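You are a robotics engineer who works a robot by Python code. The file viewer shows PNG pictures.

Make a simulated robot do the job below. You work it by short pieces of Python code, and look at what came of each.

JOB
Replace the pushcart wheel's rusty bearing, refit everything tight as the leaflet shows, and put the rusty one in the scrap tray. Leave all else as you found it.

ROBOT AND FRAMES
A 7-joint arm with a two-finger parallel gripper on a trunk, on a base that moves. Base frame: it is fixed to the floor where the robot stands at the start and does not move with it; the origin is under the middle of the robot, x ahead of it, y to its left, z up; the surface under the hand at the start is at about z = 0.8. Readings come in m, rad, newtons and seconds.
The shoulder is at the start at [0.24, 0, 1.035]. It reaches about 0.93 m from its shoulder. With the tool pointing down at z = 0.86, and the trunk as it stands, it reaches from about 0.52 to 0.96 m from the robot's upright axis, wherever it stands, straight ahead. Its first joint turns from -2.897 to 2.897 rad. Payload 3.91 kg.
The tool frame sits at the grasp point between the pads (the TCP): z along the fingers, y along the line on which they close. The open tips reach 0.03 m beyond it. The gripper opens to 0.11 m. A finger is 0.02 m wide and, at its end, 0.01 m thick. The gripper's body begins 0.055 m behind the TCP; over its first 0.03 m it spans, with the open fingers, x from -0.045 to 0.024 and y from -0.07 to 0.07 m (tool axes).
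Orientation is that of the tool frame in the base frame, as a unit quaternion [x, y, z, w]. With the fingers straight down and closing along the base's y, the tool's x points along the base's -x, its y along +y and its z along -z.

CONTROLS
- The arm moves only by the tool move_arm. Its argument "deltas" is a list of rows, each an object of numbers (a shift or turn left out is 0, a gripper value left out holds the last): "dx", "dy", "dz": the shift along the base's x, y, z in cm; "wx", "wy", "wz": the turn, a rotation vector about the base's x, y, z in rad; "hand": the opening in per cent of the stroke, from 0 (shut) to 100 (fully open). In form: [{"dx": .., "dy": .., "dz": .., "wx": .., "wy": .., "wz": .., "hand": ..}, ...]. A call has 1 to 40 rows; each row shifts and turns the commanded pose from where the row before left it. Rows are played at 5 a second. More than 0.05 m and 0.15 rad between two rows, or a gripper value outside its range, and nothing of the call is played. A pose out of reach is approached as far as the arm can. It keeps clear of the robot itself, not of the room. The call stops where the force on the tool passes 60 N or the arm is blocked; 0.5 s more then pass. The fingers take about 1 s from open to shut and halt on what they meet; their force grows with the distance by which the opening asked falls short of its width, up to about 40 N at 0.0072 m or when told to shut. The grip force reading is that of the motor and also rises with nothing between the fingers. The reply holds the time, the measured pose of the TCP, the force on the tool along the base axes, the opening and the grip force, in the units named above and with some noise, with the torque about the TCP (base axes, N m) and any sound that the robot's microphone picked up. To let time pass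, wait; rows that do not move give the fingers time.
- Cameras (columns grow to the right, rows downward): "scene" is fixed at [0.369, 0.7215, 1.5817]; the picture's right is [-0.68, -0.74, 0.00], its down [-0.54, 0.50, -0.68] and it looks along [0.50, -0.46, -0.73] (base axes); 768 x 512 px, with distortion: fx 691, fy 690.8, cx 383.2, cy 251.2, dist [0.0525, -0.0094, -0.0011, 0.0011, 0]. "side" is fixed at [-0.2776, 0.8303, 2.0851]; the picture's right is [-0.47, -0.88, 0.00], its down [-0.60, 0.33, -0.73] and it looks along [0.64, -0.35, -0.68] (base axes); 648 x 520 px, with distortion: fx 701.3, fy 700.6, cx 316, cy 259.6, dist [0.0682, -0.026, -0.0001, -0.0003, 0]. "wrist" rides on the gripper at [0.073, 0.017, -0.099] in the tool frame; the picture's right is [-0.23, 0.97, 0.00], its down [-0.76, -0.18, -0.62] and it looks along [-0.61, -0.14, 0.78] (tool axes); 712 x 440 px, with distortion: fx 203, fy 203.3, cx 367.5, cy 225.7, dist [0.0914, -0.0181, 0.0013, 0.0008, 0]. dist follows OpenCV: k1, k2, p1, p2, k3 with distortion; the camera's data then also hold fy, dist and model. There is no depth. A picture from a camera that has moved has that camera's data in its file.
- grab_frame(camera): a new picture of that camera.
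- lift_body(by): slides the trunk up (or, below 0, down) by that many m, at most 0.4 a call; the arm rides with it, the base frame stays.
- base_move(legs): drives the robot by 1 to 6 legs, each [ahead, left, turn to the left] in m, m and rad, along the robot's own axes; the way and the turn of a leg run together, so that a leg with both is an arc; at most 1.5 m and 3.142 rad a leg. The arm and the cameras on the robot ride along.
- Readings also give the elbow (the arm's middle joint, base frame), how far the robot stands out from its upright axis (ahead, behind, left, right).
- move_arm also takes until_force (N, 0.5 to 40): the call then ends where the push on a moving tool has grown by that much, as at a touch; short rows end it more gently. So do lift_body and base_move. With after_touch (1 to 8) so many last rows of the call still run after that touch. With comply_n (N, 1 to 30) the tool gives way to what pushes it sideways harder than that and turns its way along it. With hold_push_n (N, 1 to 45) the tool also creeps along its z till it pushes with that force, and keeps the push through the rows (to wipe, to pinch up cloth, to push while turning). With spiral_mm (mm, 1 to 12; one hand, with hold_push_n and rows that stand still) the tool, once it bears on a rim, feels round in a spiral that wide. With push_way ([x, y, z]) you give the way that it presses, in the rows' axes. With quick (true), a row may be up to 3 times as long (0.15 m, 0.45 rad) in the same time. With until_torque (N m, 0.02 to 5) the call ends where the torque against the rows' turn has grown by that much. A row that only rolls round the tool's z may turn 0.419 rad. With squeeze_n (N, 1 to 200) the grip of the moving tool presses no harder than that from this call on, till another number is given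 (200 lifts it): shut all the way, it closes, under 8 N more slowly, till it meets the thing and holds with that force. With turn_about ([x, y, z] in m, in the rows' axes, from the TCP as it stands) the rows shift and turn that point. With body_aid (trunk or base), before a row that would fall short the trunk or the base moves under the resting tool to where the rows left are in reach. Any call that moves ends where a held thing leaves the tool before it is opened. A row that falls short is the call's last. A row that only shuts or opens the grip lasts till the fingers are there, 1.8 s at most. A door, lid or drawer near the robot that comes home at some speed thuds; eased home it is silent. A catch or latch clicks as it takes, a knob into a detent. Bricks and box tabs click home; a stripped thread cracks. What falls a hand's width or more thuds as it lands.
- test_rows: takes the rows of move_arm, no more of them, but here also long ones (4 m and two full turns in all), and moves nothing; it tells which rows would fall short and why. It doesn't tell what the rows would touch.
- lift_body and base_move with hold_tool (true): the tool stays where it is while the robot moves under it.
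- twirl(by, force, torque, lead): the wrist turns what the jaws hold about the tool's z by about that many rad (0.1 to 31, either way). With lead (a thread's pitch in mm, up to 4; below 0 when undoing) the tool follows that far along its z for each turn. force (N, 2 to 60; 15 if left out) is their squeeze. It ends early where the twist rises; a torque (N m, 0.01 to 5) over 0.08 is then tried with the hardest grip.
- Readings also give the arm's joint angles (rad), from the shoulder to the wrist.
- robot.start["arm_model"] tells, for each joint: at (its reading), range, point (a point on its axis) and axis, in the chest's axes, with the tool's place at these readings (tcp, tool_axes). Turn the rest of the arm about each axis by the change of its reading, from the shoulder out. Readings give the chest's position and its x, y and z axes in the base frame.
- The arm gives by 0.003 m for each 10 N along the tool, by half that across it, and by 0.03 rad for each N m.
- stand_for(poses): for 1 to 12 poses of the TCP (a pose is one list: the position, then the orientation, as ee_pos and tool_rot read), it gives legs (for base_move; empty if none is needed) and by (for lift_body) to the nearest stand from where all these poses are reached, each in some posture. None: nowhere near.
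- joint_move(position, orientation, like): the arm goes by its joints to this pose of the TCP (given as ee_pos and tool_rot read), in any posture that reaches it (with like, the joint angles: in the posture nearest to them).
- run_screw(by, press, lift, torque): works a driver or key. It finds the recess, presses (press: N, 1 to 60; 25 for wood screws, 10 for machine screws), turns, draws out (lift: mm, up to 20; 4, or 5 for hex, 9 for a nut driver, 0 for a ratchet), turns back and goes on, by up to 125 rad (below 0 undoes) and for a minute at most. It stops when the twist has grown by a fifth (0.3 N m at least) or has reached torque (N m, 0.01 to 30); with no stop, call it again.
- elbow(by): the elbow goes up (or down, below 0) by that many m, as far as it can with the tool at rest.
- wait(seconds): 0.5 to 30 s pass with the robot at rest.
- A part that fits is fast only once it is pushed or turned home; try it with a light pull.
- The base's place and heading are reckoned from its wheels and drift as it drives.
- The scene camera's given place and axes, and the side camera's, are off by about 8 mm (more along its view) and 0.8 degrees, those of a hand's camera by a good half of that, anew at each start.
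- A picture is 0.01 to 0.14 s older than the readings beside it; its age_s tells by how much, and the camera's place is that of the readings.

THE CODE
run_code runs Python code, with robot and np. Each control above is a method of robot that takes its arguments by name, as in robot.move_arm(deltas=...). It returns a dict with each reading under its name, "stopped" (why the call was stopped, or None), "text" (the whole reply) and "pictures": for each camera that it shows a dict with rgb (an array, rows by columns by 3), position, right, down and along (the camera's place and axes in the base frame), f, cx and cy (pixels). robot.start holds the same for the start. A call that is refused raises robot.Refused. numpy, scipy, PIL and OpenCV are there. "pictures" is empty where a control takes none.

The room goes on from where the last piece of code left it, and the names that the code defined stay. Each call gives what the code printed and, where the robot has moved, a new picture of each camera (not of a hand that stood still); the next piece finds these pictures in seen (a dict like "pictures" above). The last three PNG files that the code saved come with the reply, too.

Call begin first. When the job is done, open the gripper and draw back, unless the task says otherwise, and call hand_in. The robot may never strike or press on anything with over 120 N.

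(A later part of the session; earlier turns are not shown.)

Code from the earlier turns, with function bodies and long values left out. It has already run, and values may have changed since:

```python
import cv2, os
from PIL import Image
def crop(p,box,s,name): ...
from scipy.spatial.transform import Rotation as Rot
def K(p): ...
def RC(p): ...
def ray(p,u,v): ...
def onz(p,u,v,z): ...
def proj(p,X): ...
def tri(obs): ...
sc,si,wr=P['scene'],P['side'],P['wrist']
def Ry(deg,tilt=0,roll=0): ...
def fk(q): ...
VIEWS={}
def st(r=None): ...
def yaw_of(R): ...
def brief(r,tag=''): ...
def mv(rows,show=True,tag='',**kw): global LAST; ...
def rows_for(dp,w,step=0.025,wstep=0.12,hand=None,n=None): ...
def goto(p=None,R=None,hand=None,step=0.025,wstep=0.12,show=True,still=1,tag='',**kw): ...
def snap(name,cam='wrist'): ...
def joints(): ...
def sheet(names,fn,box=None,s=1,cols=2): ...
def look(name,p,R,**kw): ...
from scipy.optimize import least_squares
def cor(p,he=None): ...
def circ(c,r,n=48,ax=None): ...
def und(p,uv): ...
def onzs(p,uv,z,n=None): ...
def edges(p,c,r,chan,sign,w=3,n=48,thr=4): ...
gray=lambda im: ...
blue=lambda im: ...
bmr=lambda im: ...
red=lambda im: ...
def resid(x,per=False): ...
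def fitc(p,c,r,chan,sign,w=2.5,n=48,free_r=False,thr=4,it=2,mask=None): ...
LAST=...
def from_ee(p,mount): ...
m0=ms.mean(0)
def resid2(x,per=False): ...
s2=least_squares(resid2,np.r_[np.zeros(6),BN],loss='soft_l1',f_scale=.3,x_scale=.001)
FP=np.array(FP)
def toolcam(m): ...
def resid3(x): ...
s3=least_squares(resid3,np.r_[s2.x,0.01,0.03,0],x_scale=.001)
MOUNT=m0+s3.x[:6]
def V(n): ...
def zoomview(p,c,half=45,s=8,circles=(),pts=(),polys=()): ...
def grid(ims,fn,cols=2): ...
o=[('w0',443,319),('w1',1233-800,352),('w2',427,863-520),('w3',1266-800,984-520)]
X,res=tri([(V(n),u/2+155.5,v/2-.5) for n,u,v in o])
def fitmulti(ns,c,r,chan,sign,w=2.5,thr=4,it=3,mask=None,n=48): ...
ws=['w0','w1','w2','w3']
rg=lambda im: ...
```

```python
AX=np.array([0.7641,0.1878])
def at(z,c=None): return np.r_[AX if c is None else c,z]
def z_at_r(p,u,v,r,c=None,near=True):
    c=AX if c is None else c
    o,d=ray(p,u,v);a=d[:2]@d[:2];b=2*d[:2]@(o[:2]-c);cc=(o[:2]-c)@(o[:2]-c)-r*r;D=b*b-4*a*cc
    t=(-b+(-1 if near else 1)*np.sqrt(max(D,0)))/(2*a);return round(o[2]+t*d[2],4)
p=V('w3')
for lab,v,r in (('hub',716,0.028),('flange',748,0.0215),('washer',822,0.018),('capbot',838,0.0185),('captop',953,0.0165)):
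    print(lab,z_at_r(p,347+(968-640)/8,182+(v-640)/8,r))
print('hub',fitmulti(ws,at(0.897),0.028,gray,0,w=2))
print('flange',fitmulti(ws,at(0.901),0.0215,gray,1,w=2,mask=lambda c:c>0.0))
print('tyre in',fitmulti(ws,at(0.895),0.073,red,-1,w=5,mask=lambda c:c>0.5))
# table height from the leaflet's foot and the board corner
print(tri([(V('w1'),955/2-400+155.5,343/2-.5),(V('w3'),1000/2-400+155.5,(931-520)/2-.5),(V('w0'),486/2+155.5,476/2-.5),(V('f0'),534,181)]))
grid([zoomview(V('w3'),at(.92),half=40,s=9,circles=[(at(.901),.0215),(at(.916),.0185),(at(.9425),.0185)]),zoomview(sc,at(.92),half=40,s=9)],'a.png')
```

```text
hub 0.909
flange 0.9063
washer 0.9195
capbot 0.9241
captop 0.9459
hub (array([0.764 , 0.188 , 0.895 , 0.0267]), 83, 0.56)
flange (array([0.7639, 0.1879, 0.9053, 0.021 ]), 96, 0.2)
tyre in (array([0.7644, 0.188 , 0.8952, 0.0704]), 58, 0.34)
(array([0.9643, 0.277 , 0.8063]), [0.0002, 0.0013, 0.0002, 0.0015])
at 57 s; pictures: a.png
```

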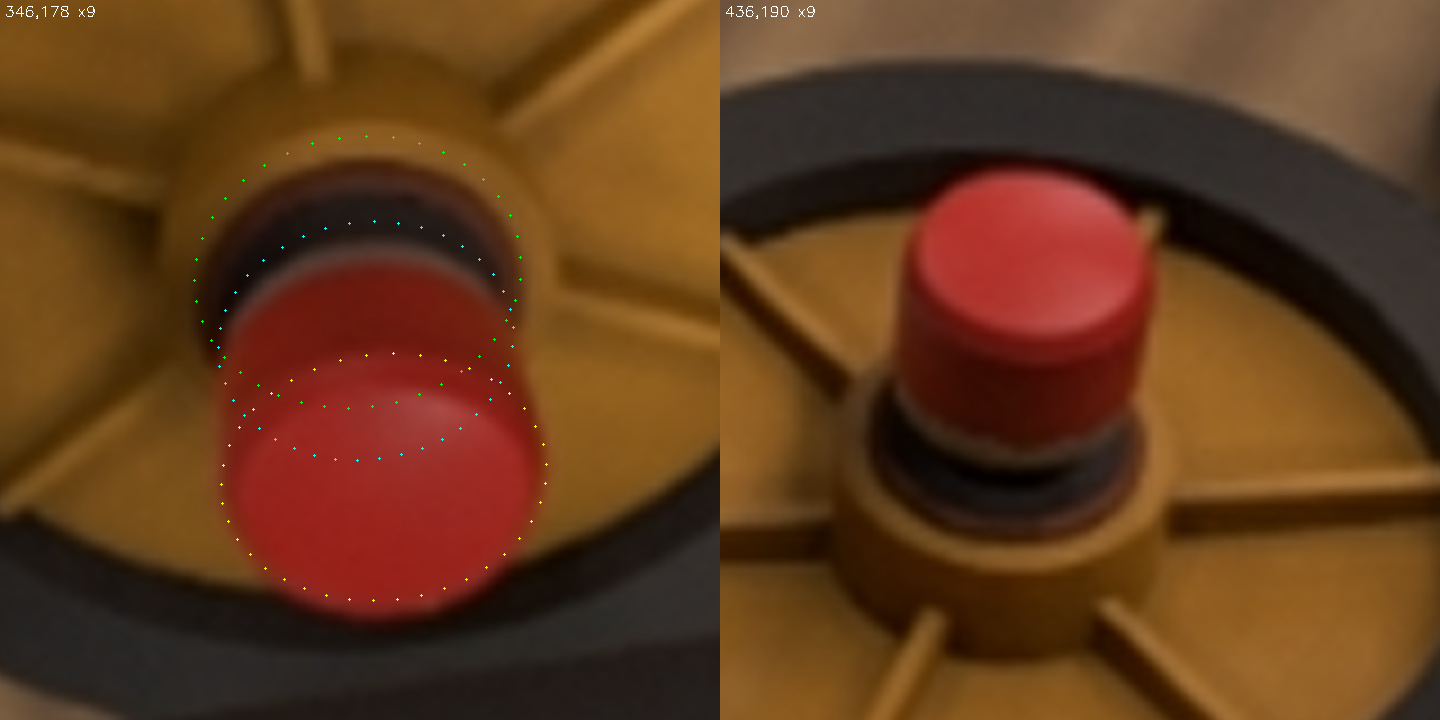

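```python
def fine(p=None,R=None,tol=0.0003,atol=0.004,n=4,show=True,tag='fine'):
    p0,Rc=st();p=p0 if p is None else np.array(p,float);R=Rc if R is None else R
    for i in range(n):
        p0,Rc=st()
        if np.linalg.norm(p-p0)<tol and (R*Rc.inv()).magnitude()<atol: break
        goto(p,R,still=3,show=False)
    if show: brief(LAST,tag+'(%d)'%i)
def hand(h,still=2,**kw): return mv([{'hand':float(h)}]+[{} for _ in range(still)],**kw)
def gap(mm,**kw): return hand(mm/110*100,**kw)
def down(d,f=3,step=0.001,**kw):
    return mv(rows_for([0,0,-d],[0,0,0],step),until_force=f,**kw)
def rest(s=0.6,tag='rest',show=True):
    global LAST
    LAST=robot.wait(seconds=s)
    if show: brief(LAST,tag)
    return LAST
goto([0.92,0.03,1.0],Ry(112),hand=20)
goto([0.92,0.03,0.85],Ry(112));fine([0.92,0.03,0.845],Ry(112));joints()
down(0.025,f=3);rest();snap('touch');snap('touchs','scene')
goto(st()[0]+[0,0,0.03])
```

```text
t 58.5 p [0.9194 0.0294 1.0003] yaw 112.0 z [ 0.002 -0.001] F [0.4, 0.2, 0.5] T [0.0, 0.0, 0.01] gap 0.0221 gf 0.1 stop None
   >> joints allow a turn about the tool's z of: [2.443, -3.665]
 t 60.3 p [0.92   0.0298 0.8498] yaw 111.9 z [ 0.002 -0.001] F [0.0, -0.1, -0.2] T [0.0, -0.01, 0.0] gap 0.0221 gf 0.1 stop None
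   >> joints allow a turn about the tool's z of: [2.443, -3.665]
fine(3) t 64.1 p [0.9203 0.0304 0.8449] yaw 111.9 z [-0.001 -0.009] F [-0.18, 0.13, -0.16] T [0.01, 0.0, -0.02] gap 0.0221 gf 0.1 stop None
   >> joints allow a turn about the tool's z of: [2.443, -3.665]
[-1.147, 1.681, 1.625, 1.81, 1.468, 1.487, 0.531] [0.6137, 0.2211, 1.0769] [0.3345, -0.0874, 1.038] [0.1939, -0.0907, -0.001]
 t 68.0 p [0.9192 0.0307 0.8309] yaw 111.9 z [ 0.   -0.01] F [0.2, 0.4, 0.7] T [-0.01, -0.01, 0.01] gap 0.0221 gf 0.1 stop stopped in row 17: the force on the tool changed by as much as was asked; the commanded pose now lies on the row's line, as far along as the tool got
   >> joints allow a turn about the tool's z of: [2.443, -3.665]
   >> stopped in row 17: the force on the tool changed by as much as was asked; the commanded pose now lies on the row's line, as far along as the tool got
rest t 68.6 p [0.9192 0.0307 0.8309] yaw 112.0 z [-0.001 -0.009] F [-0.19, -0.39, 0.39] T [-0.01, 0.0, 0.0] gap 0.0221 gf 0.1 stop None
 t 69.5 p [0.9203 0.0299 0.8596] yaw 111.9 z [-0.001 -0.009] F [-1.1, -0.5, 0.3] T [0.02, 0.0, -0.02] gap 0.0221 gf 0.1 stop None
   >> joints allow a turn about the tool's z of: [2.443, -3.665]
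at 70 s; pictures: scene, wrist, side
```

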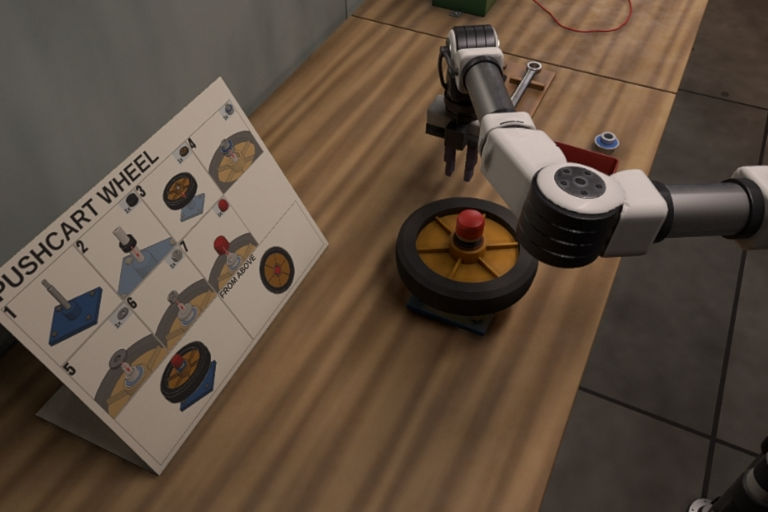

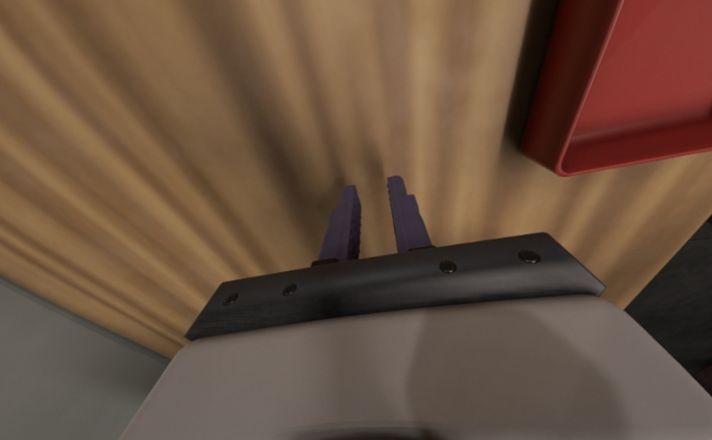

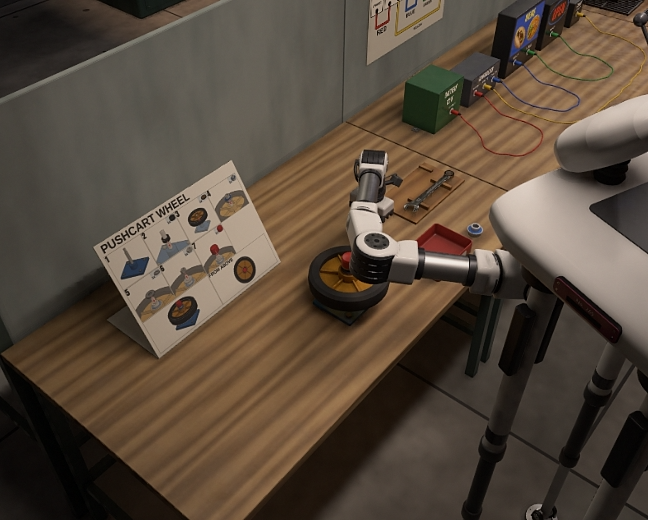

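```python
CMD=None
def jm(p,R,like=None,show=True):
    global LAST,CMD
    LAST=robot.joint_move(position=[float(x) for x in p],orientation=[float(x) for x in R.as_quat()],like=list(like or LAST['joint angles']))
    CMD=[np.array(p,float),R]
    if show: brief(LAST,'jm')
def brief(r,tag=''):
    p,R=st(r); z=R.apply([0,0,1])
    e='' if CMD is None else 'err %s'%np.round((p-CMD[0])*1000,1)
    print(tag,'t',r['time_s'],'p',p,e,'yaw %.1f'%yaw_of(R),'z',np.round(z[:2],3),'F',r.get('mean force',r['ft_force']),'T',r['ft_torque'],'gap',r['finger_gap'],'gf',r['grasp_force'])
    known=('time_s','ee_pos','tool_rot','ft_force','ft_torque','finger_gap','grasp_force','joint angles','elbow','trunk travel','robot x','stands out','chest','mean force','joints allow')
    for l in r['text'].split('\n'):
        if l.strip() and not l.startswith(known): print('   >>',l)
def mv(rows,show=True,tag='',**kw):
    global LAST,CMD
    r=robot.move_arm(deltas=rows,**kw);LAST=r
    if CMD is not None:
        p,R=CMD;p=p.copy();p0=p.copy();Rs=R
        ta=kw.get('turn_about');tl=None if ta is None else R.inv().apply(ta)
        for row in rows:
            d=np.array([row.get(k,0) for k in ('dx','dy','dz')])/100;w=Rot.from_rotvec([row.get(k,0) for k in ('wx','wy','wz')])
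            if tl is not None: d=d+R.apply(tl)-(w*R).apply(tl)
            p=p+d;R=w*R
        pm,Rm=st(r)
        if r['stopped'] or any(k in kw for k in ('comply_n','hold_push_n','spiral_mm')):
            if r['stopped'] and not any(k in kw for k in ('comply_n','hold_push_n','spiral_mm','after_touch')) and (R*Rs.inv()).magnitude()<1e-3 and np.linalg.norm(p-p0)>1e-6:
                u=(p-p0)/np.linalg.norm(p-p0);p=p0+u*((pm-p0)@u)
            else:
                p=pm;R=Rs if (R*Rs.inv()).magnitude()<1e-3 else Rm
        CMD=[p,R]
    if show: brief(r,tag)
    return r
def goto(p=None,R=None,hand=None,step=0.025,wstep=0.12,show=True,still=2,tag='',**kw):
    p0,Rc=CMD if CMD is not None else st()
    p=p0 if p is None else np.array(p,float)
    w=np.zeros(3) if R is None else (R*Rc.inv()).as_rotvec()
    return mv(rows_for(p-p0,w,step,wstep,hand)+[{} for _ in range(still)],show,tag,**kw)
def rel(d,**kw): return goto(CMD[0]+np.array(d,float),**kw)
goto([0.92,0.03,1.02]);goto([0.80,0.15,1.02],hand=55)
jm(at(1.0),Ry(112));joints();rest();
snap('c0')
goto(at(0.985));snap('c1')
def tips(p,g=None):
    g=(p['gap'] if g is None else g)/2+0.0009;Rt=Rot.from_quat(p['q'])
    return [p['ee']+Rt.apply([sx*0.0094,sy*g,0.03]) for sx,sy in ((1,-1),(1,1),(-1,1),(-1,-1))]
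for n in ('c0','c1'): print(fitc(V(n),at(0.9457),0.0176,rg,-1,mask=lambda Q:Q@(V(n)['position'][:2]-AX)<0.0002))
grid([zoomview(V(n),at(.94),half=70,s=5,circles=[(at(.9457),.0176)],polys=[tips(V(n))]) for n in ('c0','c1')],'a.png')
```

```text
t 71.4 p [0.9204 0.0301 1.022 ]  yaw 112.0 z [-0.001 -0.009] F [-0.24, -0.2, 0.38] T [0.02, -0.01, -0.01] gap 0.0221 gf 0.1
 t 73.3 p [0.7994 0.1496 1.0182]  yaw 111.9 z [ 0.   -0.01] F [-0.31, 0.71, 0.07] T [0.0, -0.01, -0.05] gap 0.06 gf 0.1
jm t 74.2 p [0.7637 0.1881 1.0008] err [-0.4  0.3  0.8] yaw 111.9 z [-0.001  0.003] F [0.1, 0.3, 0.2] T [0.02, 0.0, -0.01] gap 0.06 gf 0.2
[-1.712, 1.784, 1.26, 1.958, 1.253, 1.77, 0.873] [0.4188, 0.2652, 1.127] [0.3347, -0.0875, 1.038] [0.1939, -0.0907, -0.001]
rest t 74.8 p [0.7639 0.188  1.001 ] err [-0.2  0.2  1. ] yaw 111.9 z [-0.002  0.004] F [0.06, -0.23, -0.01] T [0.01, 0.01, 0.0] gap 0.06 gf 0.1
 t 75.5 p [0.7629 0.1882 0.9859] err [-1.2  0.4  0.9] yaw 111.9 z [-0.002  0.004] F [0.38, 0.35, -0.6] T [0.02, 0.03, -0.01] gap 0.06 gf 0.1
(array([0.7643, 0.1889, 0.9457]), 0.0176, 26, 0.11)
(array([0.7634, 0.1888, 0.9457]), 0.0176, 26, 0.17)
at 76 s; pictures: scene, wrist, side, a.png
```

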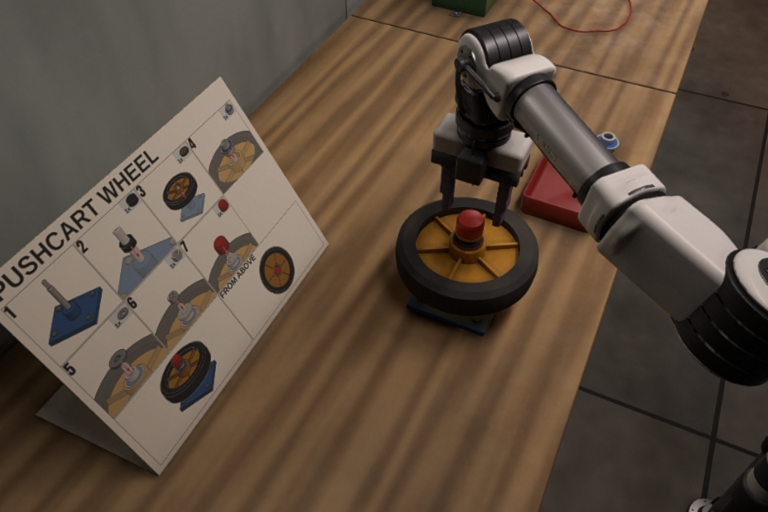

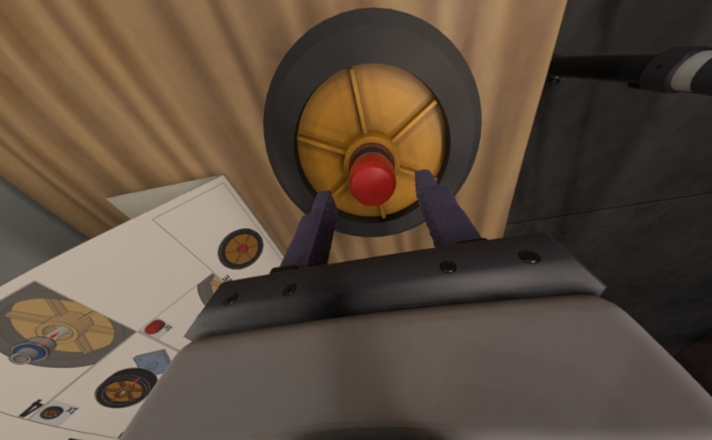

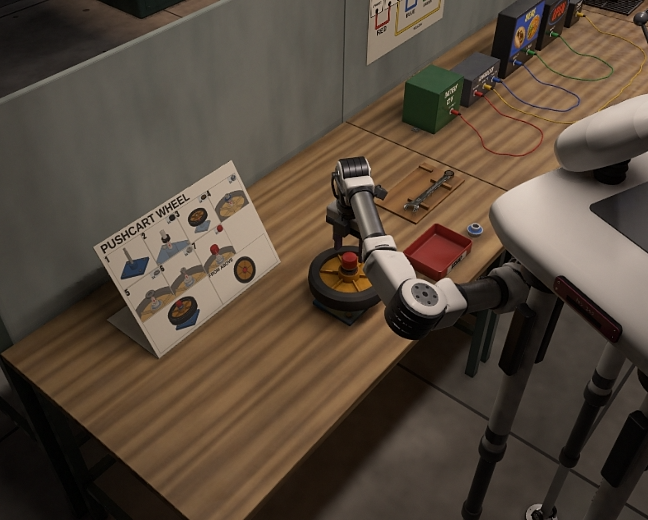

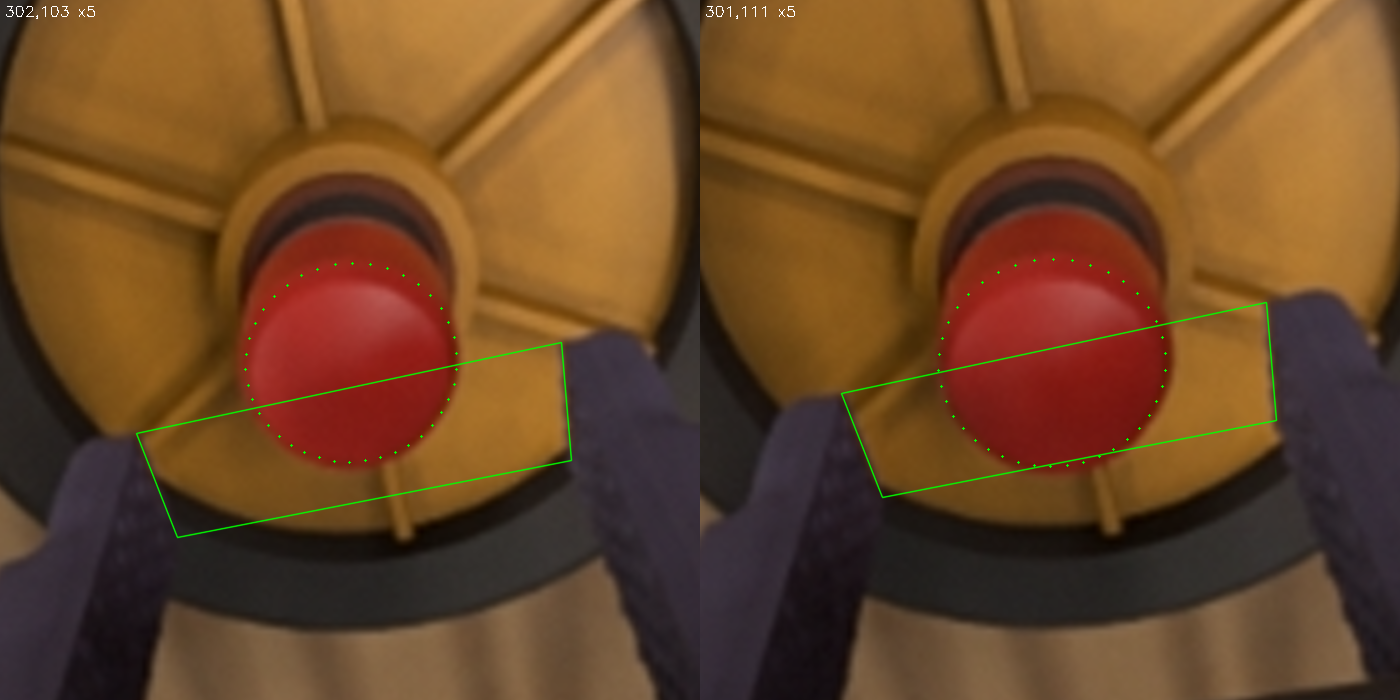

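```python
goto(at(0.9575),step=0.01)
hand(0,still=3,squeeze_n=30);snap('capgrip');CAPGRIP=st()[0].copy()
for i in range(5):
    rel([0,0,0.002],step=0.001,still=3)
snap('c2');snap('c2s','scene')
grid([zoomview(V('c2'),at(.93),half=60,s=6),zoomview(V('c2s'),at(.93),half=60,s=6)],'a.png')
```

```text
t 76.6 p [0.762  0.1877 0.9585] err [-2.1 -0.1  1. ] yaw 112.0 z [-0.002  0.004] F [-0.34, 0.25, -0.49] T [0.01, 0.0, 0.0] gap 0.06 gf 0.0
 t 78.6 p [0.7642 0.188  0.9578] err [0.1 0.2 0.3] yaw 112.0 z [0.001 0.004] F [1.27, 0.78, 0.09] T [0.01, 0.01, -0.03] gap 0.0369 gf 27.3
 t 79.9 p [0.7642 0.188  0.9578] err [ 0.1  0.2 -1.7] yaw 112.0 z [-0.001  0.003] F [-0.08, 0.31, -3.2] T [0.01, -0.02, 0.0] gap 0.0369 gf 27.2
 t 81.2 p [0.7639 0.188  0.9626] err [-0.2  0.2  1.1] yaw 112.0 z [-0.001  0.003] F [-0.01, -0.33, 0.3] T [-0.04, 0.01, -0.01] gap 0.0369 gf 27.3
   >> heard: pop
 t 82.5 p [0.7635 0.1882 0.9641] err [-0.6  0.4  0.6] yaw 112.0 z [-0.001  0.003] F [0.36, -0.12, 0.02] T [0.0, 0.03, 0.01] gap 0.0369 gf 27.3
 t 83.8 p [0.7639 0.1879 0.965 ] err [-0.2  0.1 -0.5] yaw 112.0 z [-0.001  0.003] F [-0.09, -0.23, 0.21] T [0.01, -0.03, -0.01] gap 0.0369 gf 27.2
 t 85.1 p [0.7632 0.1877 0.9674] err [-0.9 -0.1 -0.1] yaw 112.0 z [-0.001  0.003] F [-0.14, -0.08, -0.18] T [0.03, -0.01, -0.01] gap 0.0369 gf 27.3
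at 85 s; pictures: scene, wrist, side, a.png
```

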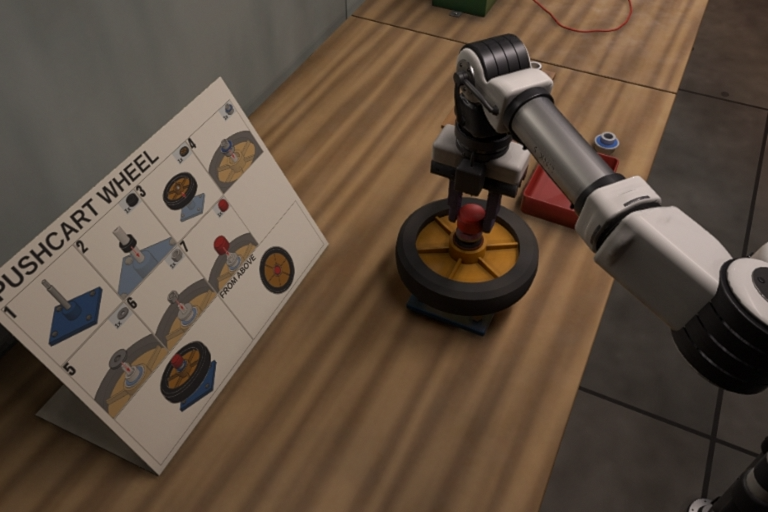

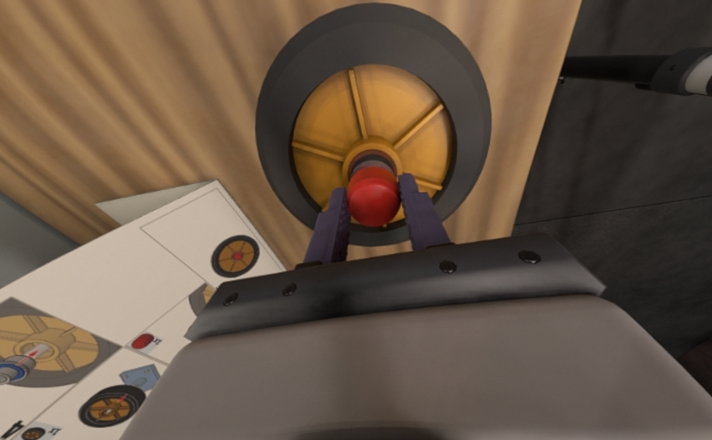

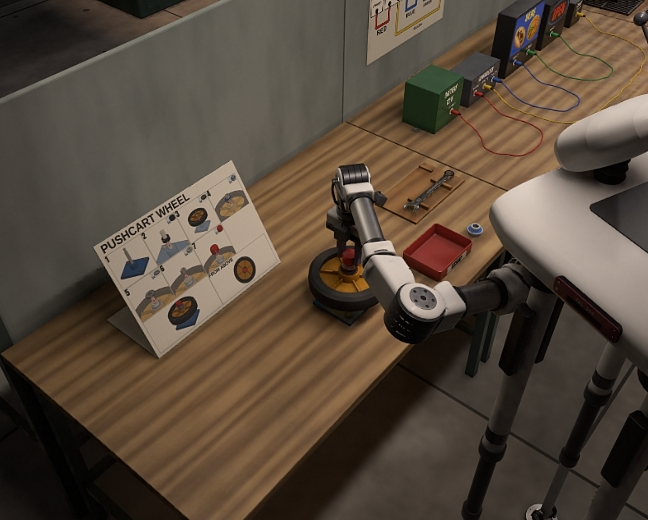

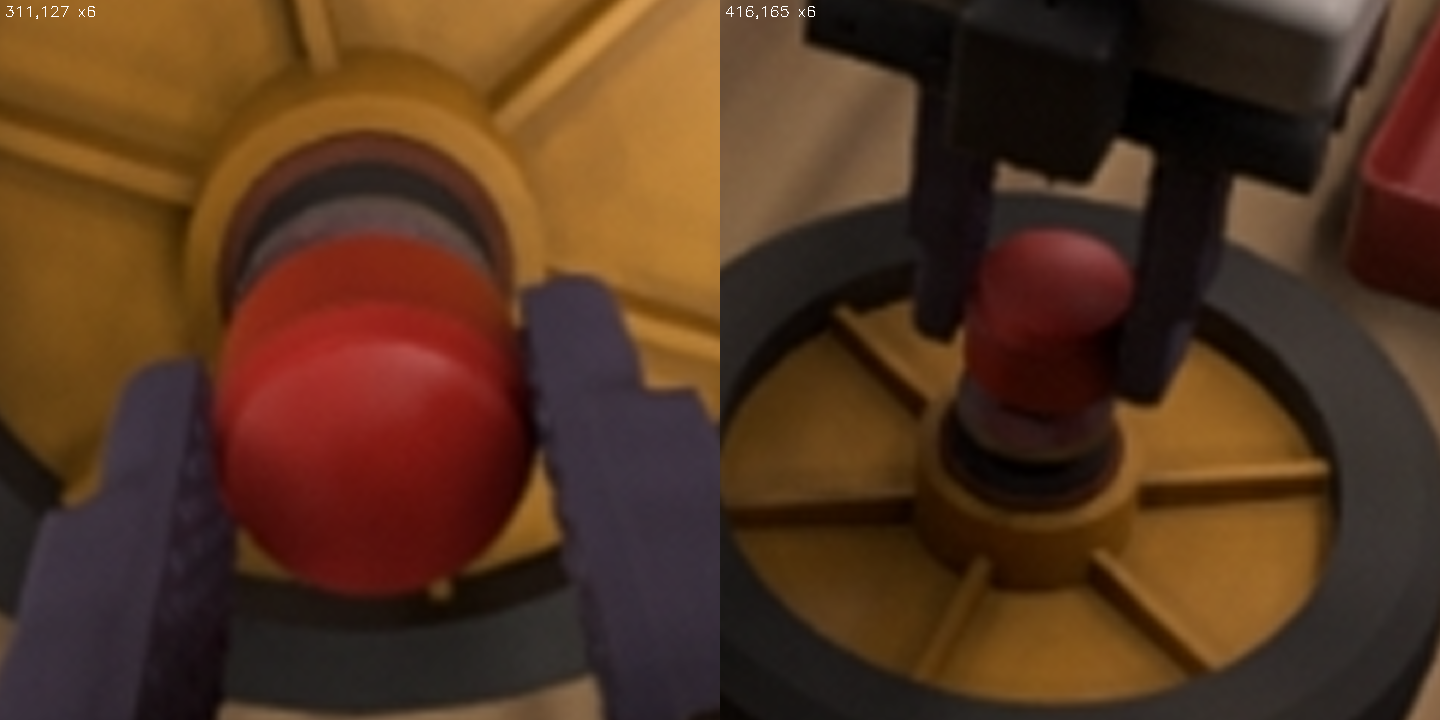

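```python
goto(at(1.01),step=0.01)
CAP=np.array([0.985,0.105])
goto(at(1.01,CAP));goto(at(0.85,CAP));joints()
down(0.025,f=2.5);rest();CAPZ=st()[0][2];snap('capdown')
gap(56,squeeze_n=200);goto(at(0.90,CAP),step=0.015);snap('cap_on_table')
goto(at(1.01,CAP));goto(at(1.01));
look('n0',at(0.985),Ry(112))
look('n1',at(0.985,AX-0.07*np.array([-np.cos(np.radians(112)),-np.sin(np.radians(112))])),Ry(112))
grid([zoomview(V(n),at(.93),half=45,s=8) for n in ('n0','n1')]+[zoomview(snap('s','scene'),at(.93),half=45,s=8),zoomview(V('cap_on_table'),at(.82,CAP),half=45,s=8)],'a.png')
```

```text
t 86.6 p [0.7643 0.1872 1.012 ] err [ 0.2 -0.6  2. ] yaw 112.0 z [-0.001  0.003] F [-0.24, 0.31, 0.2] T [0.01, -0.01, -0.02] gap 0.0369 gf 27.6
 t 89.2 p [0.9842 0.1047 1.0111] err [-0.8 -0.3  1.1] yaw 112.0 z [-0.001  0.003] F [0.16, 0.1, -0.04] T [0.02, -0.01, 0.01] gap 0.0369 gf 27.6
 t 91.0 p [0.984  0.1037 0.8494] err [-1.  -1.3 -0.6] yaw 112.0 z [0.001 0.004] F [0.29, 0.11, -0.41] T [0.01, -0.01, 0.0] gap 0.0369 gf 27.1
[-1.066, 1.679, 1.649, 1.468, 1.459, 1.504, 0.791] [0.6379, 0.2102, 1.0736] [0.3346, -0.0878, 1.0389] [0.1939, -0.0907, -0.001]
 t 95.6 p [0.9841 0.1036 0.8314] err [-0.9 -1.4  0. ] yaw 112.0 z [-0.001  0.003] F [-0.3, -0.1, -1.2] T [-0.02, 0.01, 0.02] gap 0.0369 gf 28.0
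   >> stopped in row 20: the force on the tool changed by as much as was asked; the commanded pose now lies on the row's line, as far along as the tool got
rest t 96.2 p [0.9841 0.1036 0.8314] err [-0.9 -1.4  0. ] yaw 112.0 z [-0.001  0.003] F [-0.16, 0.18, -0.23] T [-0.01, 0.02, 0.01] gap 0.0369 gf 27.2
 t 97.3 p [0.9841 0.1036 0.8314] err [-0.9 -1.4  0. ] yaw 112.0 z [-0.001  0.003] F [0.22, 0.11, -0.08] T [0.01, 0.04, 0.0] gap 0.0558 gf 0.1
 t 98.8 p [0.9847 0.1055 0.9001] err [-0.3  0.5  0.1] yaw 112.0 z [-0.001  0.003] F [-0.27, 0.16, 0.4] T [0.02, -0.01, -0.01] gap 0.0558 gf 0.1
 t 100.5 p [0.9856 0.1044 1.0121] err [ 0.6 -0.6  2.1] yaw 112.0 z [-0.001  0.003] F [-0.11, 0.18, 0.39] T [0.0, 0.01, -0.05] gap 0.0558 gf 0.1
 t 103.0 p [0.7638 0.1874 1.0124] err [-0.3 -0.4  2.4] yaw 111.9 z [ 0.001 -0.003] F [-0.81, 0.52, -0.53] T [-0.03, -0.02, 0.01] gap 0.0558 gf 0.1
 t 104.1 p [0.7646 0.1876 0.9873] err [ 0.5 -0.2  2.3] yaw 111.9 z [-0.001 -0.002] F [-0.16, 0.0, -0.15] T [-0.01, 0.0, 0.0] gap 0.0558 gf 0.0
 t 105.4 p [0.7373 0.251  0.9847] err [-0.6 -1.7 -0.3] yaw 111.9 z [-0.001 -0.004] F [0.0, 0.44, 0.43] T [0.04, -0.02, -0.03] gap 0.0558 gf 0.0
at 105 s; pictures: scene, wrist, side, a.png
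```

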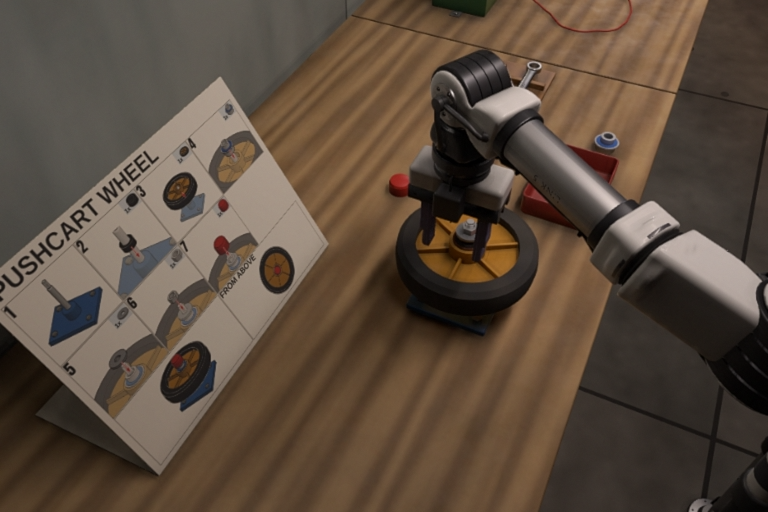

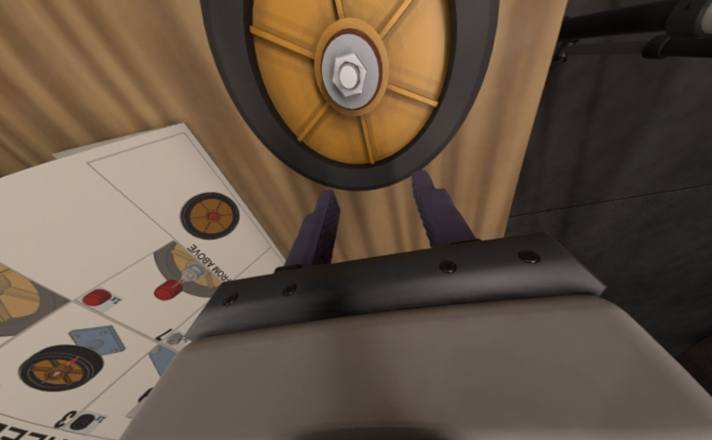

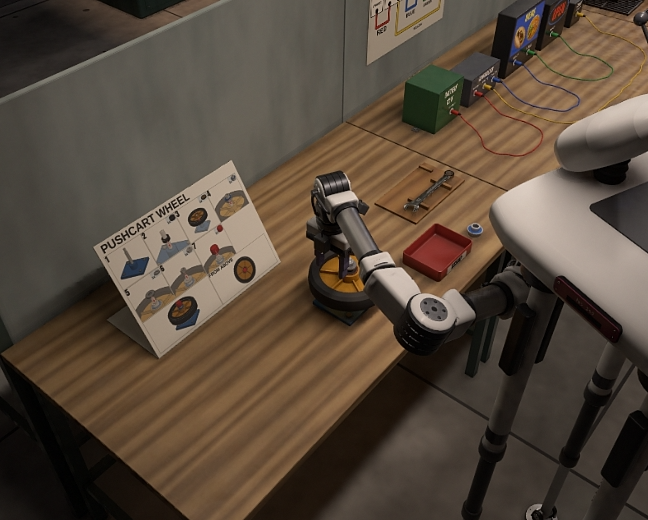

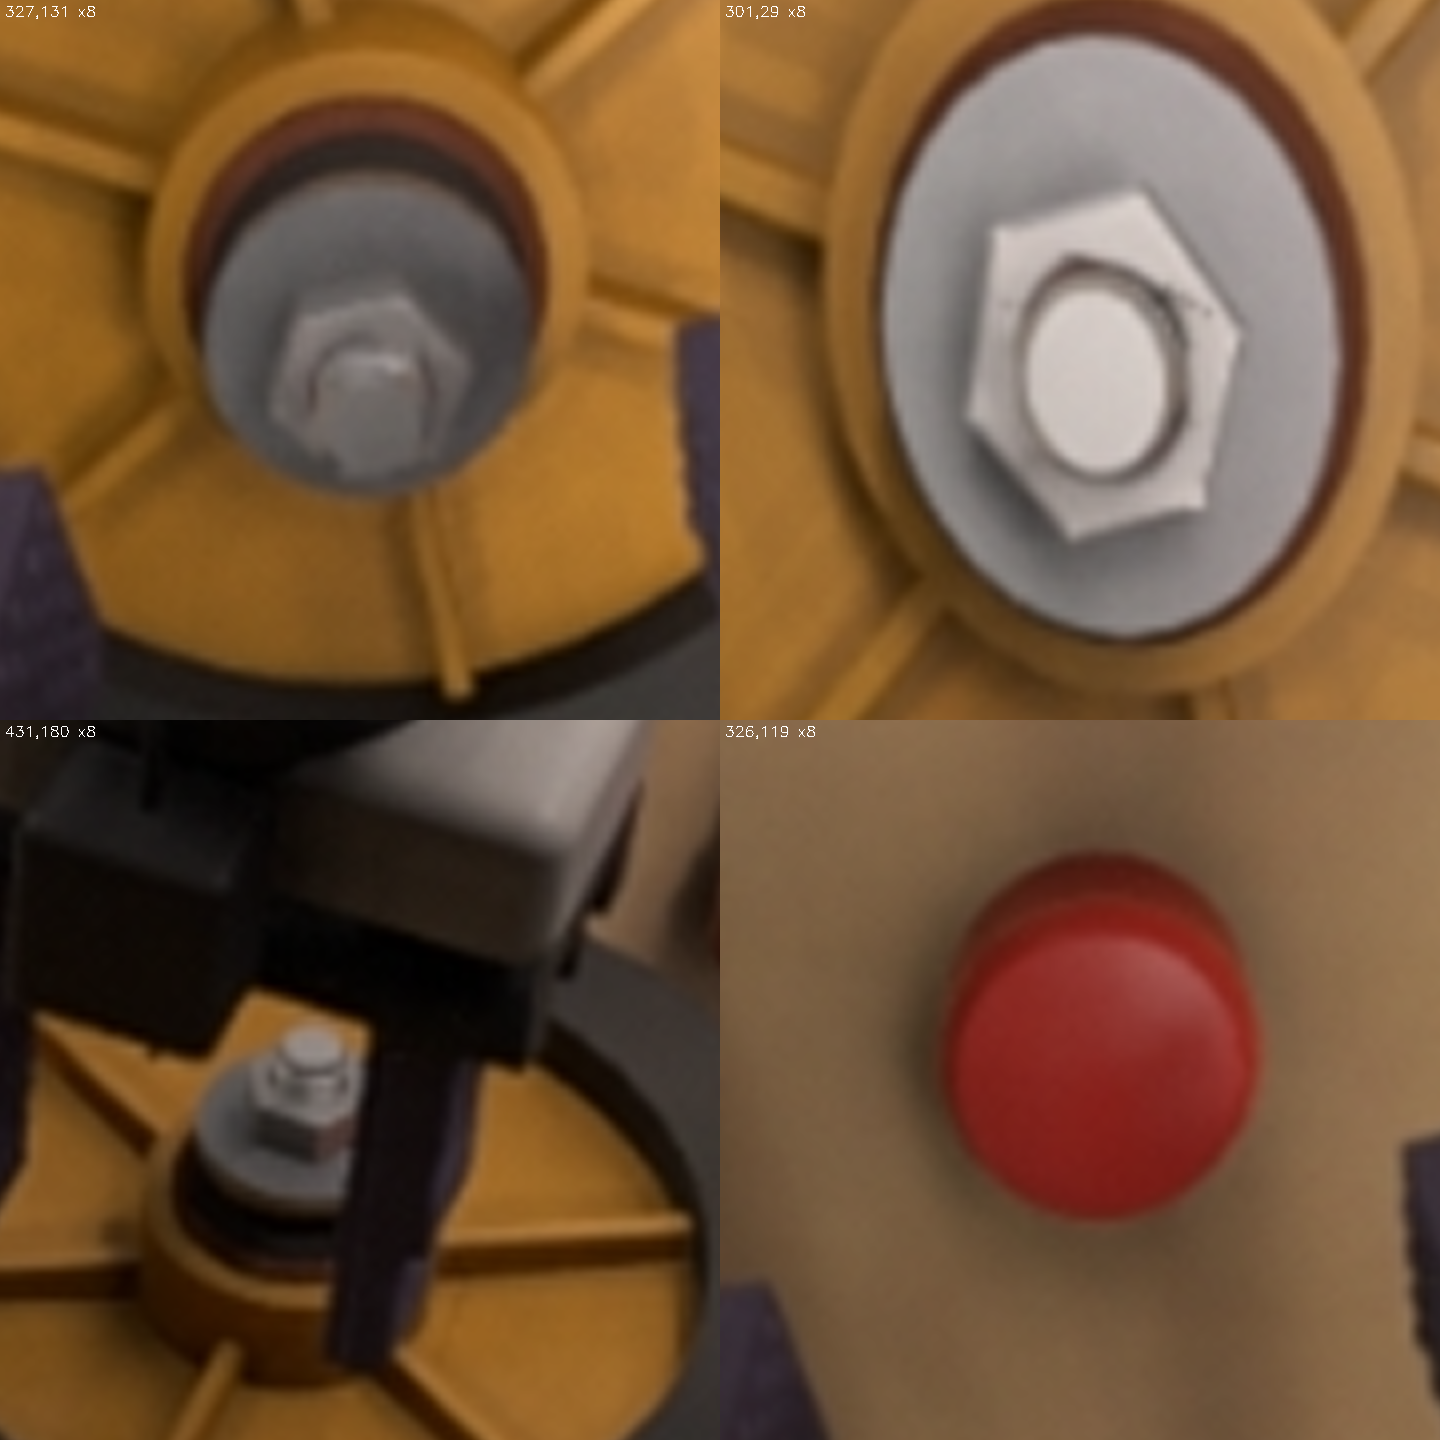

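```python
def hexpts(c,R,ang): 
    a=np.radians(ang+60*np.arange(6));return np.array(c)+R*np.c_[np.cos(a),np.sin(a),0*a]
def hexfit(Q):
    c=Q.mean(0);d=Q-c;a=np.arctan2(d[:,1],d[:,0]);return c,np.linalg.norm(d[:,:2],axis=1).mean(),np.degrees(np.angle(np.exp(6j*a).sum())/6)%60
uv=np.array([(995,228),(1140,187),(1243,333),(1203,510),(1073,541),(967,415)],float);uv=(uv-[720,0])/8+[301,29]
for z in (0.930,0.933,0.936): print(z,hexfit(onzs(V('n1'),uv,z)))
print('washer',fitmulti(['n0','n1'],at(0.9225),0.0185,blue,-1,w=2))
print('flange',fitmulti(['n0','n1'],at(0.907),0.0213,gray,1,w=2,mask=lambda c:c>-0.2))
look('n2',at(0.985,AX+0.0*np.array([1,0])),Ry(60))
look('n3',at(0.985,AX-0.03*np.array([1,0])),Ry(180))
print('washer',fitmulti(['n0','n1','n2','n3'],at(0.9225),0.0185,blue,-1,w=2))
goto([0.8,0.15,1.02],Ry(150))
goto([1.0,-0.2,1.0],Ry(112))
look('s0',[1.02,-0.23,0.92],Ry(112));joints()
look('s1',[1.02,-0.23,0.92],Ry(22));joints()
grid([zoomview(V(n),at(.93),half=45,s=8) for n in ('n2','n3')],'a.png')
sheet(['s0','s1'],'b.png',box=(156,0,556,260),s=2)
```

```text
0.93 (array([0.7628, 0.188 , 0.93  ]), np.float64(0.010957945340299417), np.float64(21.541900748601947))
0.933 (array([0.7627, 0.1878, 0.933 ]), np.float64(0.010750403177526159), np.float64(21.541900748601854))
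0.936 (array([0.7625, 0.1877, 0.936 ]), np.float64(0.01054286101475294), np.float64(21.54190074860188))
washer (array([0.7632, 0.1877, 0.926 , 0.0181]), 84, 0.4)
flange (array([0.7633, 0.1882, 0.9091, 0.0215]), 54, 0.26)
 t 107.7 p [0.7633 0.1868 0.9858] err [-0.8 -1.   0.8] yaw 59.8 z [0.001 0.005] F [0.23, -0.15, 0.2] T [0.02, -0.03, 0.01] gap 0.0558 gf 0.0
 t 112.0 p [0.7345 0.1879 0.9868] err [0.4 0.1 1.8] yaw 179.9 z [ 0.002 -0.   ] F [0.54, 0.07, -0.04] T [0.05, 0.01, 0.01] gap 0.0558 gf 0.1
washer (array([0.7642, 0.1888, 0.922 , 0.0182]), 149, 0.27)
 t 113.5 p [0.8008 0.1489 1.019 ] err [ 0.8 -1.1 -1. ] yaw 150.2 z [-0.004 -0.001] F [0.13, -0.02, -0.16] T [0.0, 0.0, -0.01] gap 0.0558 gf 0.0
 t 117.7 p [ 0.9986 -0.1995  1.0006] err [-1.4  0.5  0.6] yaw 112.0 z [ 0.002 -0.001] F [0.11, -0.22, 0.08] T [-0.01, 0.01, 0.01] gap 0.0558 gf 0.0
 t 119.2 p [ 1.0202 -0.231   0.9216] err [ 0.2 -1.   1.6] yaw 112.0 z [ 0.002 -0.001] F [0.3, -0.33, -0.38] T [0.01, 0.01, 0.03] gap 0.0558 gf 0.0
[-0.438, 1.81, 1.639, 1.342, 1.323, 1.56, 0.291] [0.7681, 0.0269, 1.1248] [0.3362, -0.0875, 1.0385] [0.1939, -0.0907, -0.001]
 t 122.7 p [ 1.0202 -0.2307  0.9198] err [ 0.2 -0.7 -0.2] yaw 22.1 z [ 0.001 -0.004] F [0.02, -0.12, -0.21] T [-0.01, 0.0, 0.02] gap 0.0558 gf 0.0
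[-0.442, 1.745, 1.56, 1.34, 1.401, 1.618, 1.848] [0.771, 0.0316, 1.1007] [0.3362, -0.0875, 1.0385] [0.1939, -0.0907, -0.001]
at 123 s; pictures: scene, wrist, side, a.png, b.png
```

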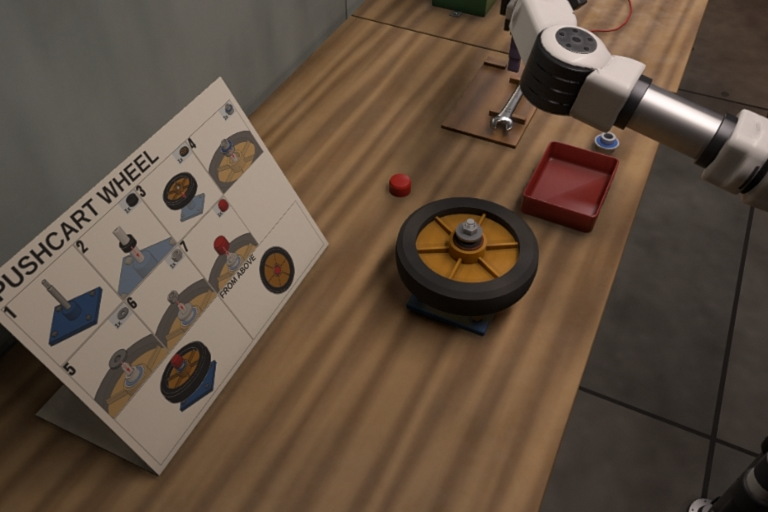

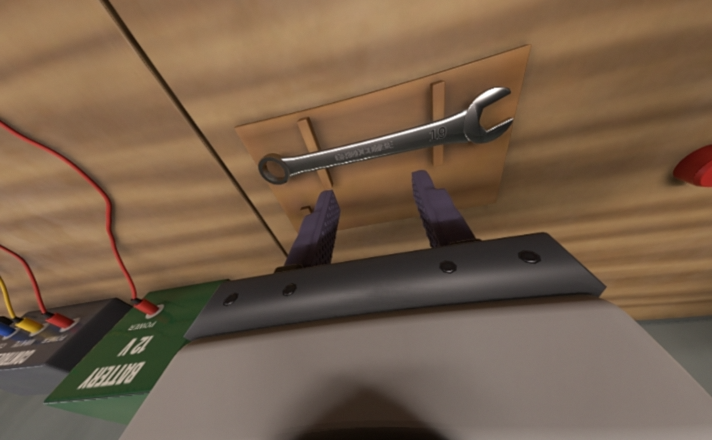

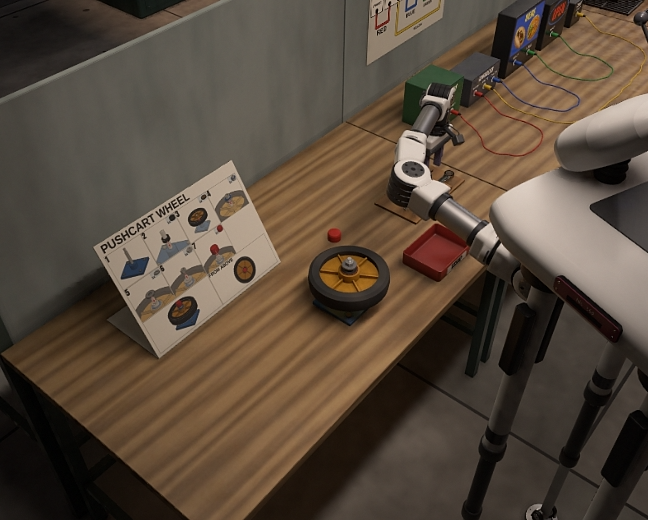

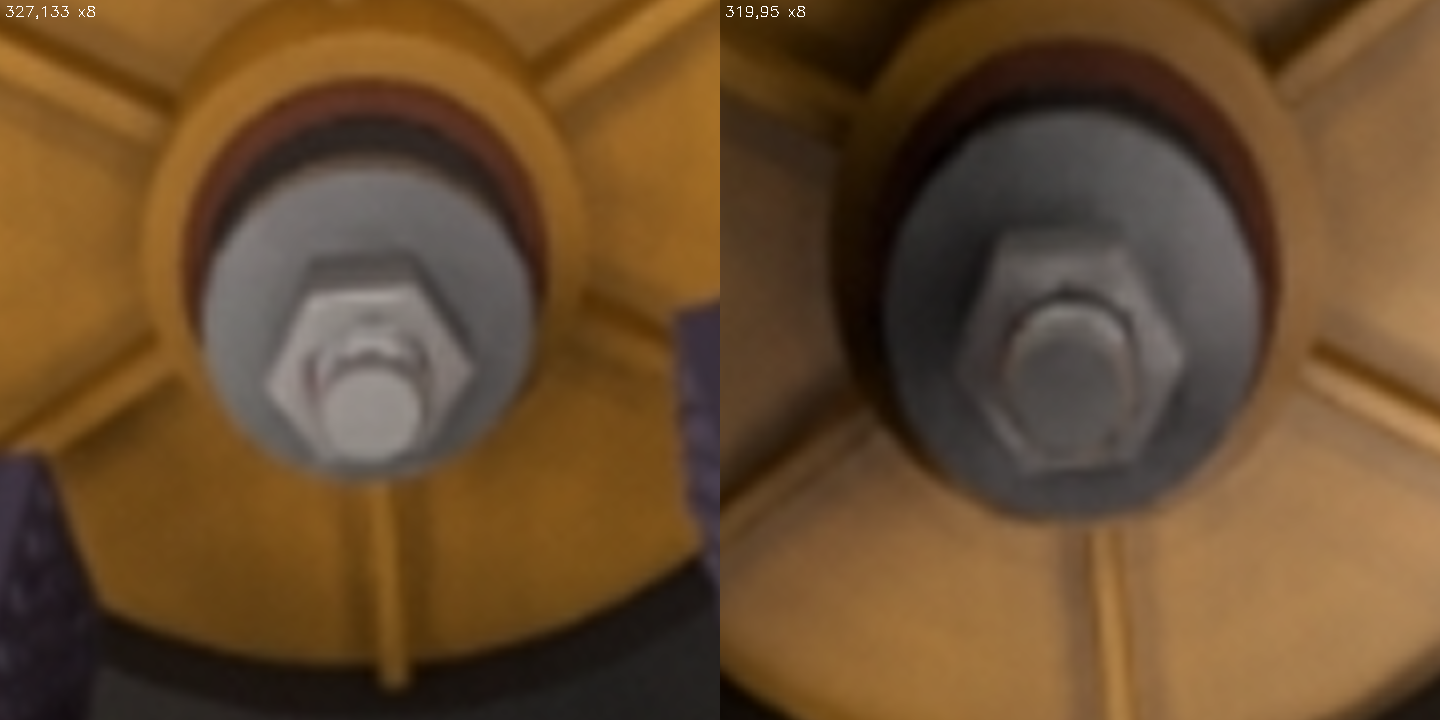

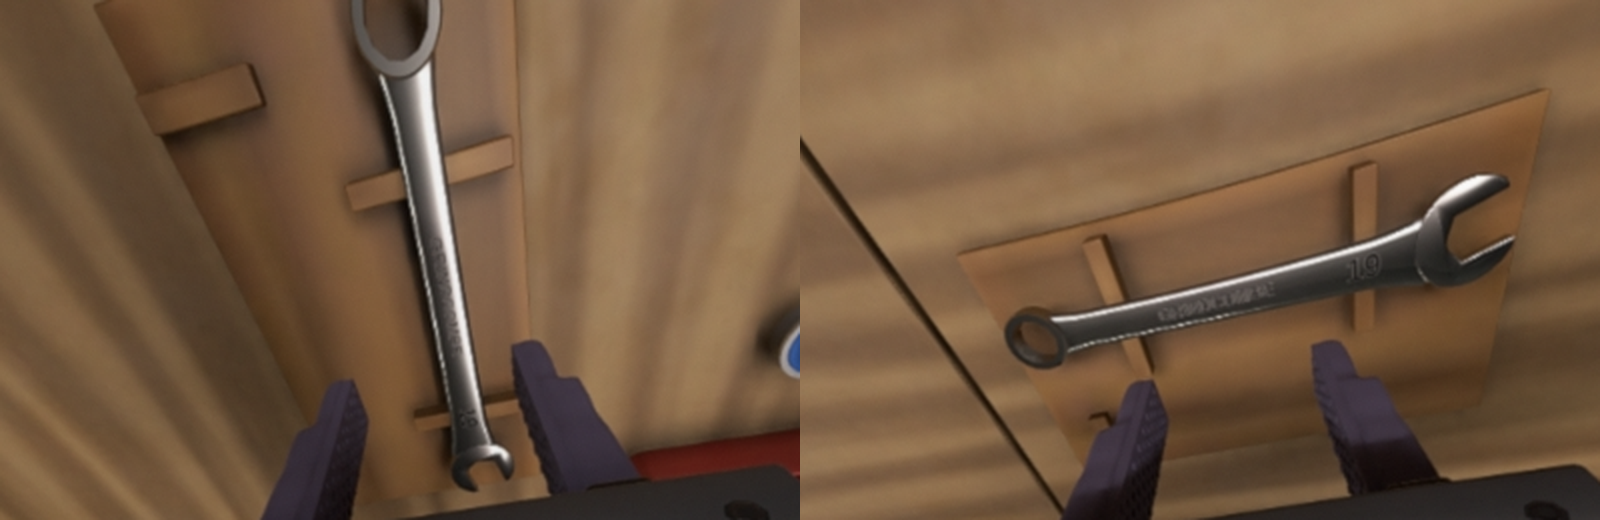

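```python
def ortho(p,c,half=0.03,res=0.0001,ang=0,halfy=None):
    halfy=halfy or half
    a=np.radians(ang);ex=np.array([np.cos(a),np.sin(a),0]);ey=np.array([np.sin(a),-np.cos(a),0])
    xs=np.arange(-half,half-1e-9,res);ys=np.arange(-halfy,halfy-1e-9,res);Xg,Yg=np.meshgrid(xs,ys)
    W=np.array(c)+Xg[...,None]*ex+Yg[...,None]*ey
    Y=(W.reshape(-1,3)-p['position'])@RC(p).T;x=Y[:,0]/Y[:,2];y=Y[:,1]/Y[:,2];k=p['dist'];r2=x*x+y*y;f=1+k[0]*r2+k[1]*r2*r2
    xd=x*f+2*k[2]*x*y+k[3]*(r2+2*x*x);yd=y*f+k[2]*(r2+2*y*y)+2*k[3]*x*y
    u=(xd*p['f']+p['cx']).reshape(Xg.shape).astype(np.float32);v=(yd*p['fy']+p['cy']).reshape(Xg.shape).astype(np.float32)
    im=cv2.remap(p['rgb'],u,v,cv2.INTER_CUBIC)
    h,w=im.shape[:2]
    st_=0.005 if res<0.00015 else 0.01
    for gx in np.arange(-int(half/st_),int(half/st_)+1):
        for gy in np.arange(-int(halfy/st_),int(halfy/st_)+1):
            cv2.circle(im,(int(round(w/2+gx*st_/res)),int(round(h/2+gy*st_/res))),3 if gx==gy==0 else 1,(0,255,0),-1)
    return im
ring,_=tri([(V('s1'),(1037-800)/2+155.5,338/2-.5),(V('f0'),110,177),(sc,534.5,65.5)][:2]);print(ring,_)
jaw,_=tri([(V('s1'),(1508-800)/2+155.5,182/2-.5),(V('s0'),508/2+155.5,479/2-.5)]);print(jaw,_)
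def camover(c,z,yaw,dx=0.06):
    a=np.radians(yaw);return np.r_[np.array(c[:2])+dx*np.array([np.cos(a),np.sin(a)]),z]
look('s2',camover(ring,0.885,22),Ry(22));joints()
look('s3',camover(ring,0.885,112,0.05),Ry(112))
look('s4',camover(ring,0.885,150,0.0),Ry(150))
look('s5',camover([0.975,-0.145],0.885,112,0.06),Ry(112))
grid([zoomview(V(n),ring,half=45,s=7) for n in ('s2','s3','s4')]+[zoomview(V('s5'),[0.975,-0.145,0.82],half=63,s=5)],'a.png')
```

```text
[ 1.0484 -0.3282  0.8202] [0.0, 0.0]
[ 0.9519 -0.1325  0.8231] [0.0005, 0.0005]
 t 124.4 p [ 1.1035 -0.3053  0.8837] err [-0.5  0.4 -1.3] yaw 22.1 z [-0.002 -0.002] F [0.61, -0.44, 0.01] T [-0.01, 0.0, -0.02] gap 0.0558 gf 0.1
[-0.009, 1.667, 1.634, 0.646, 1.461, 1.609, 2.117] [0.7919, -0.1188, 1.0692] [0.3362, -0.0876, 1.0385] [0.1939, -0.0907, -0.001]
 t 127.9 p [ 1.0295 -0.282   0.8856] err [-0.2 -0.2  0.6] yaw 112.0 z [0.003 0.001] F [0.5, -0.38, 0.27] T [-0.01, 0.02, 0.01] gap 0.0558 gf 0.2
 t 129.8 p [ 1.0482 -0.3298  0.8855] err [-0.2 -1.6  0.5] yaw 150.1 z [ 0.004 -0.001] F [0.19, -0.21, -0.21] T [0.0, 0.01, 0.03] gap 0.0558 gf 0.1
 t 132.7 p [ 0.9535 -0.0895  0.884 ] err [ 1.  -0.1 -1. ] yaw 112.4 z [-0.001 -0.004] F [-0.43, 0.45, 0.21] T [-0.01, 0.02, -0.01] gap 0.0558 gf 0.0
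at 133 s; pictures: scene, wrist, side, a.png
```

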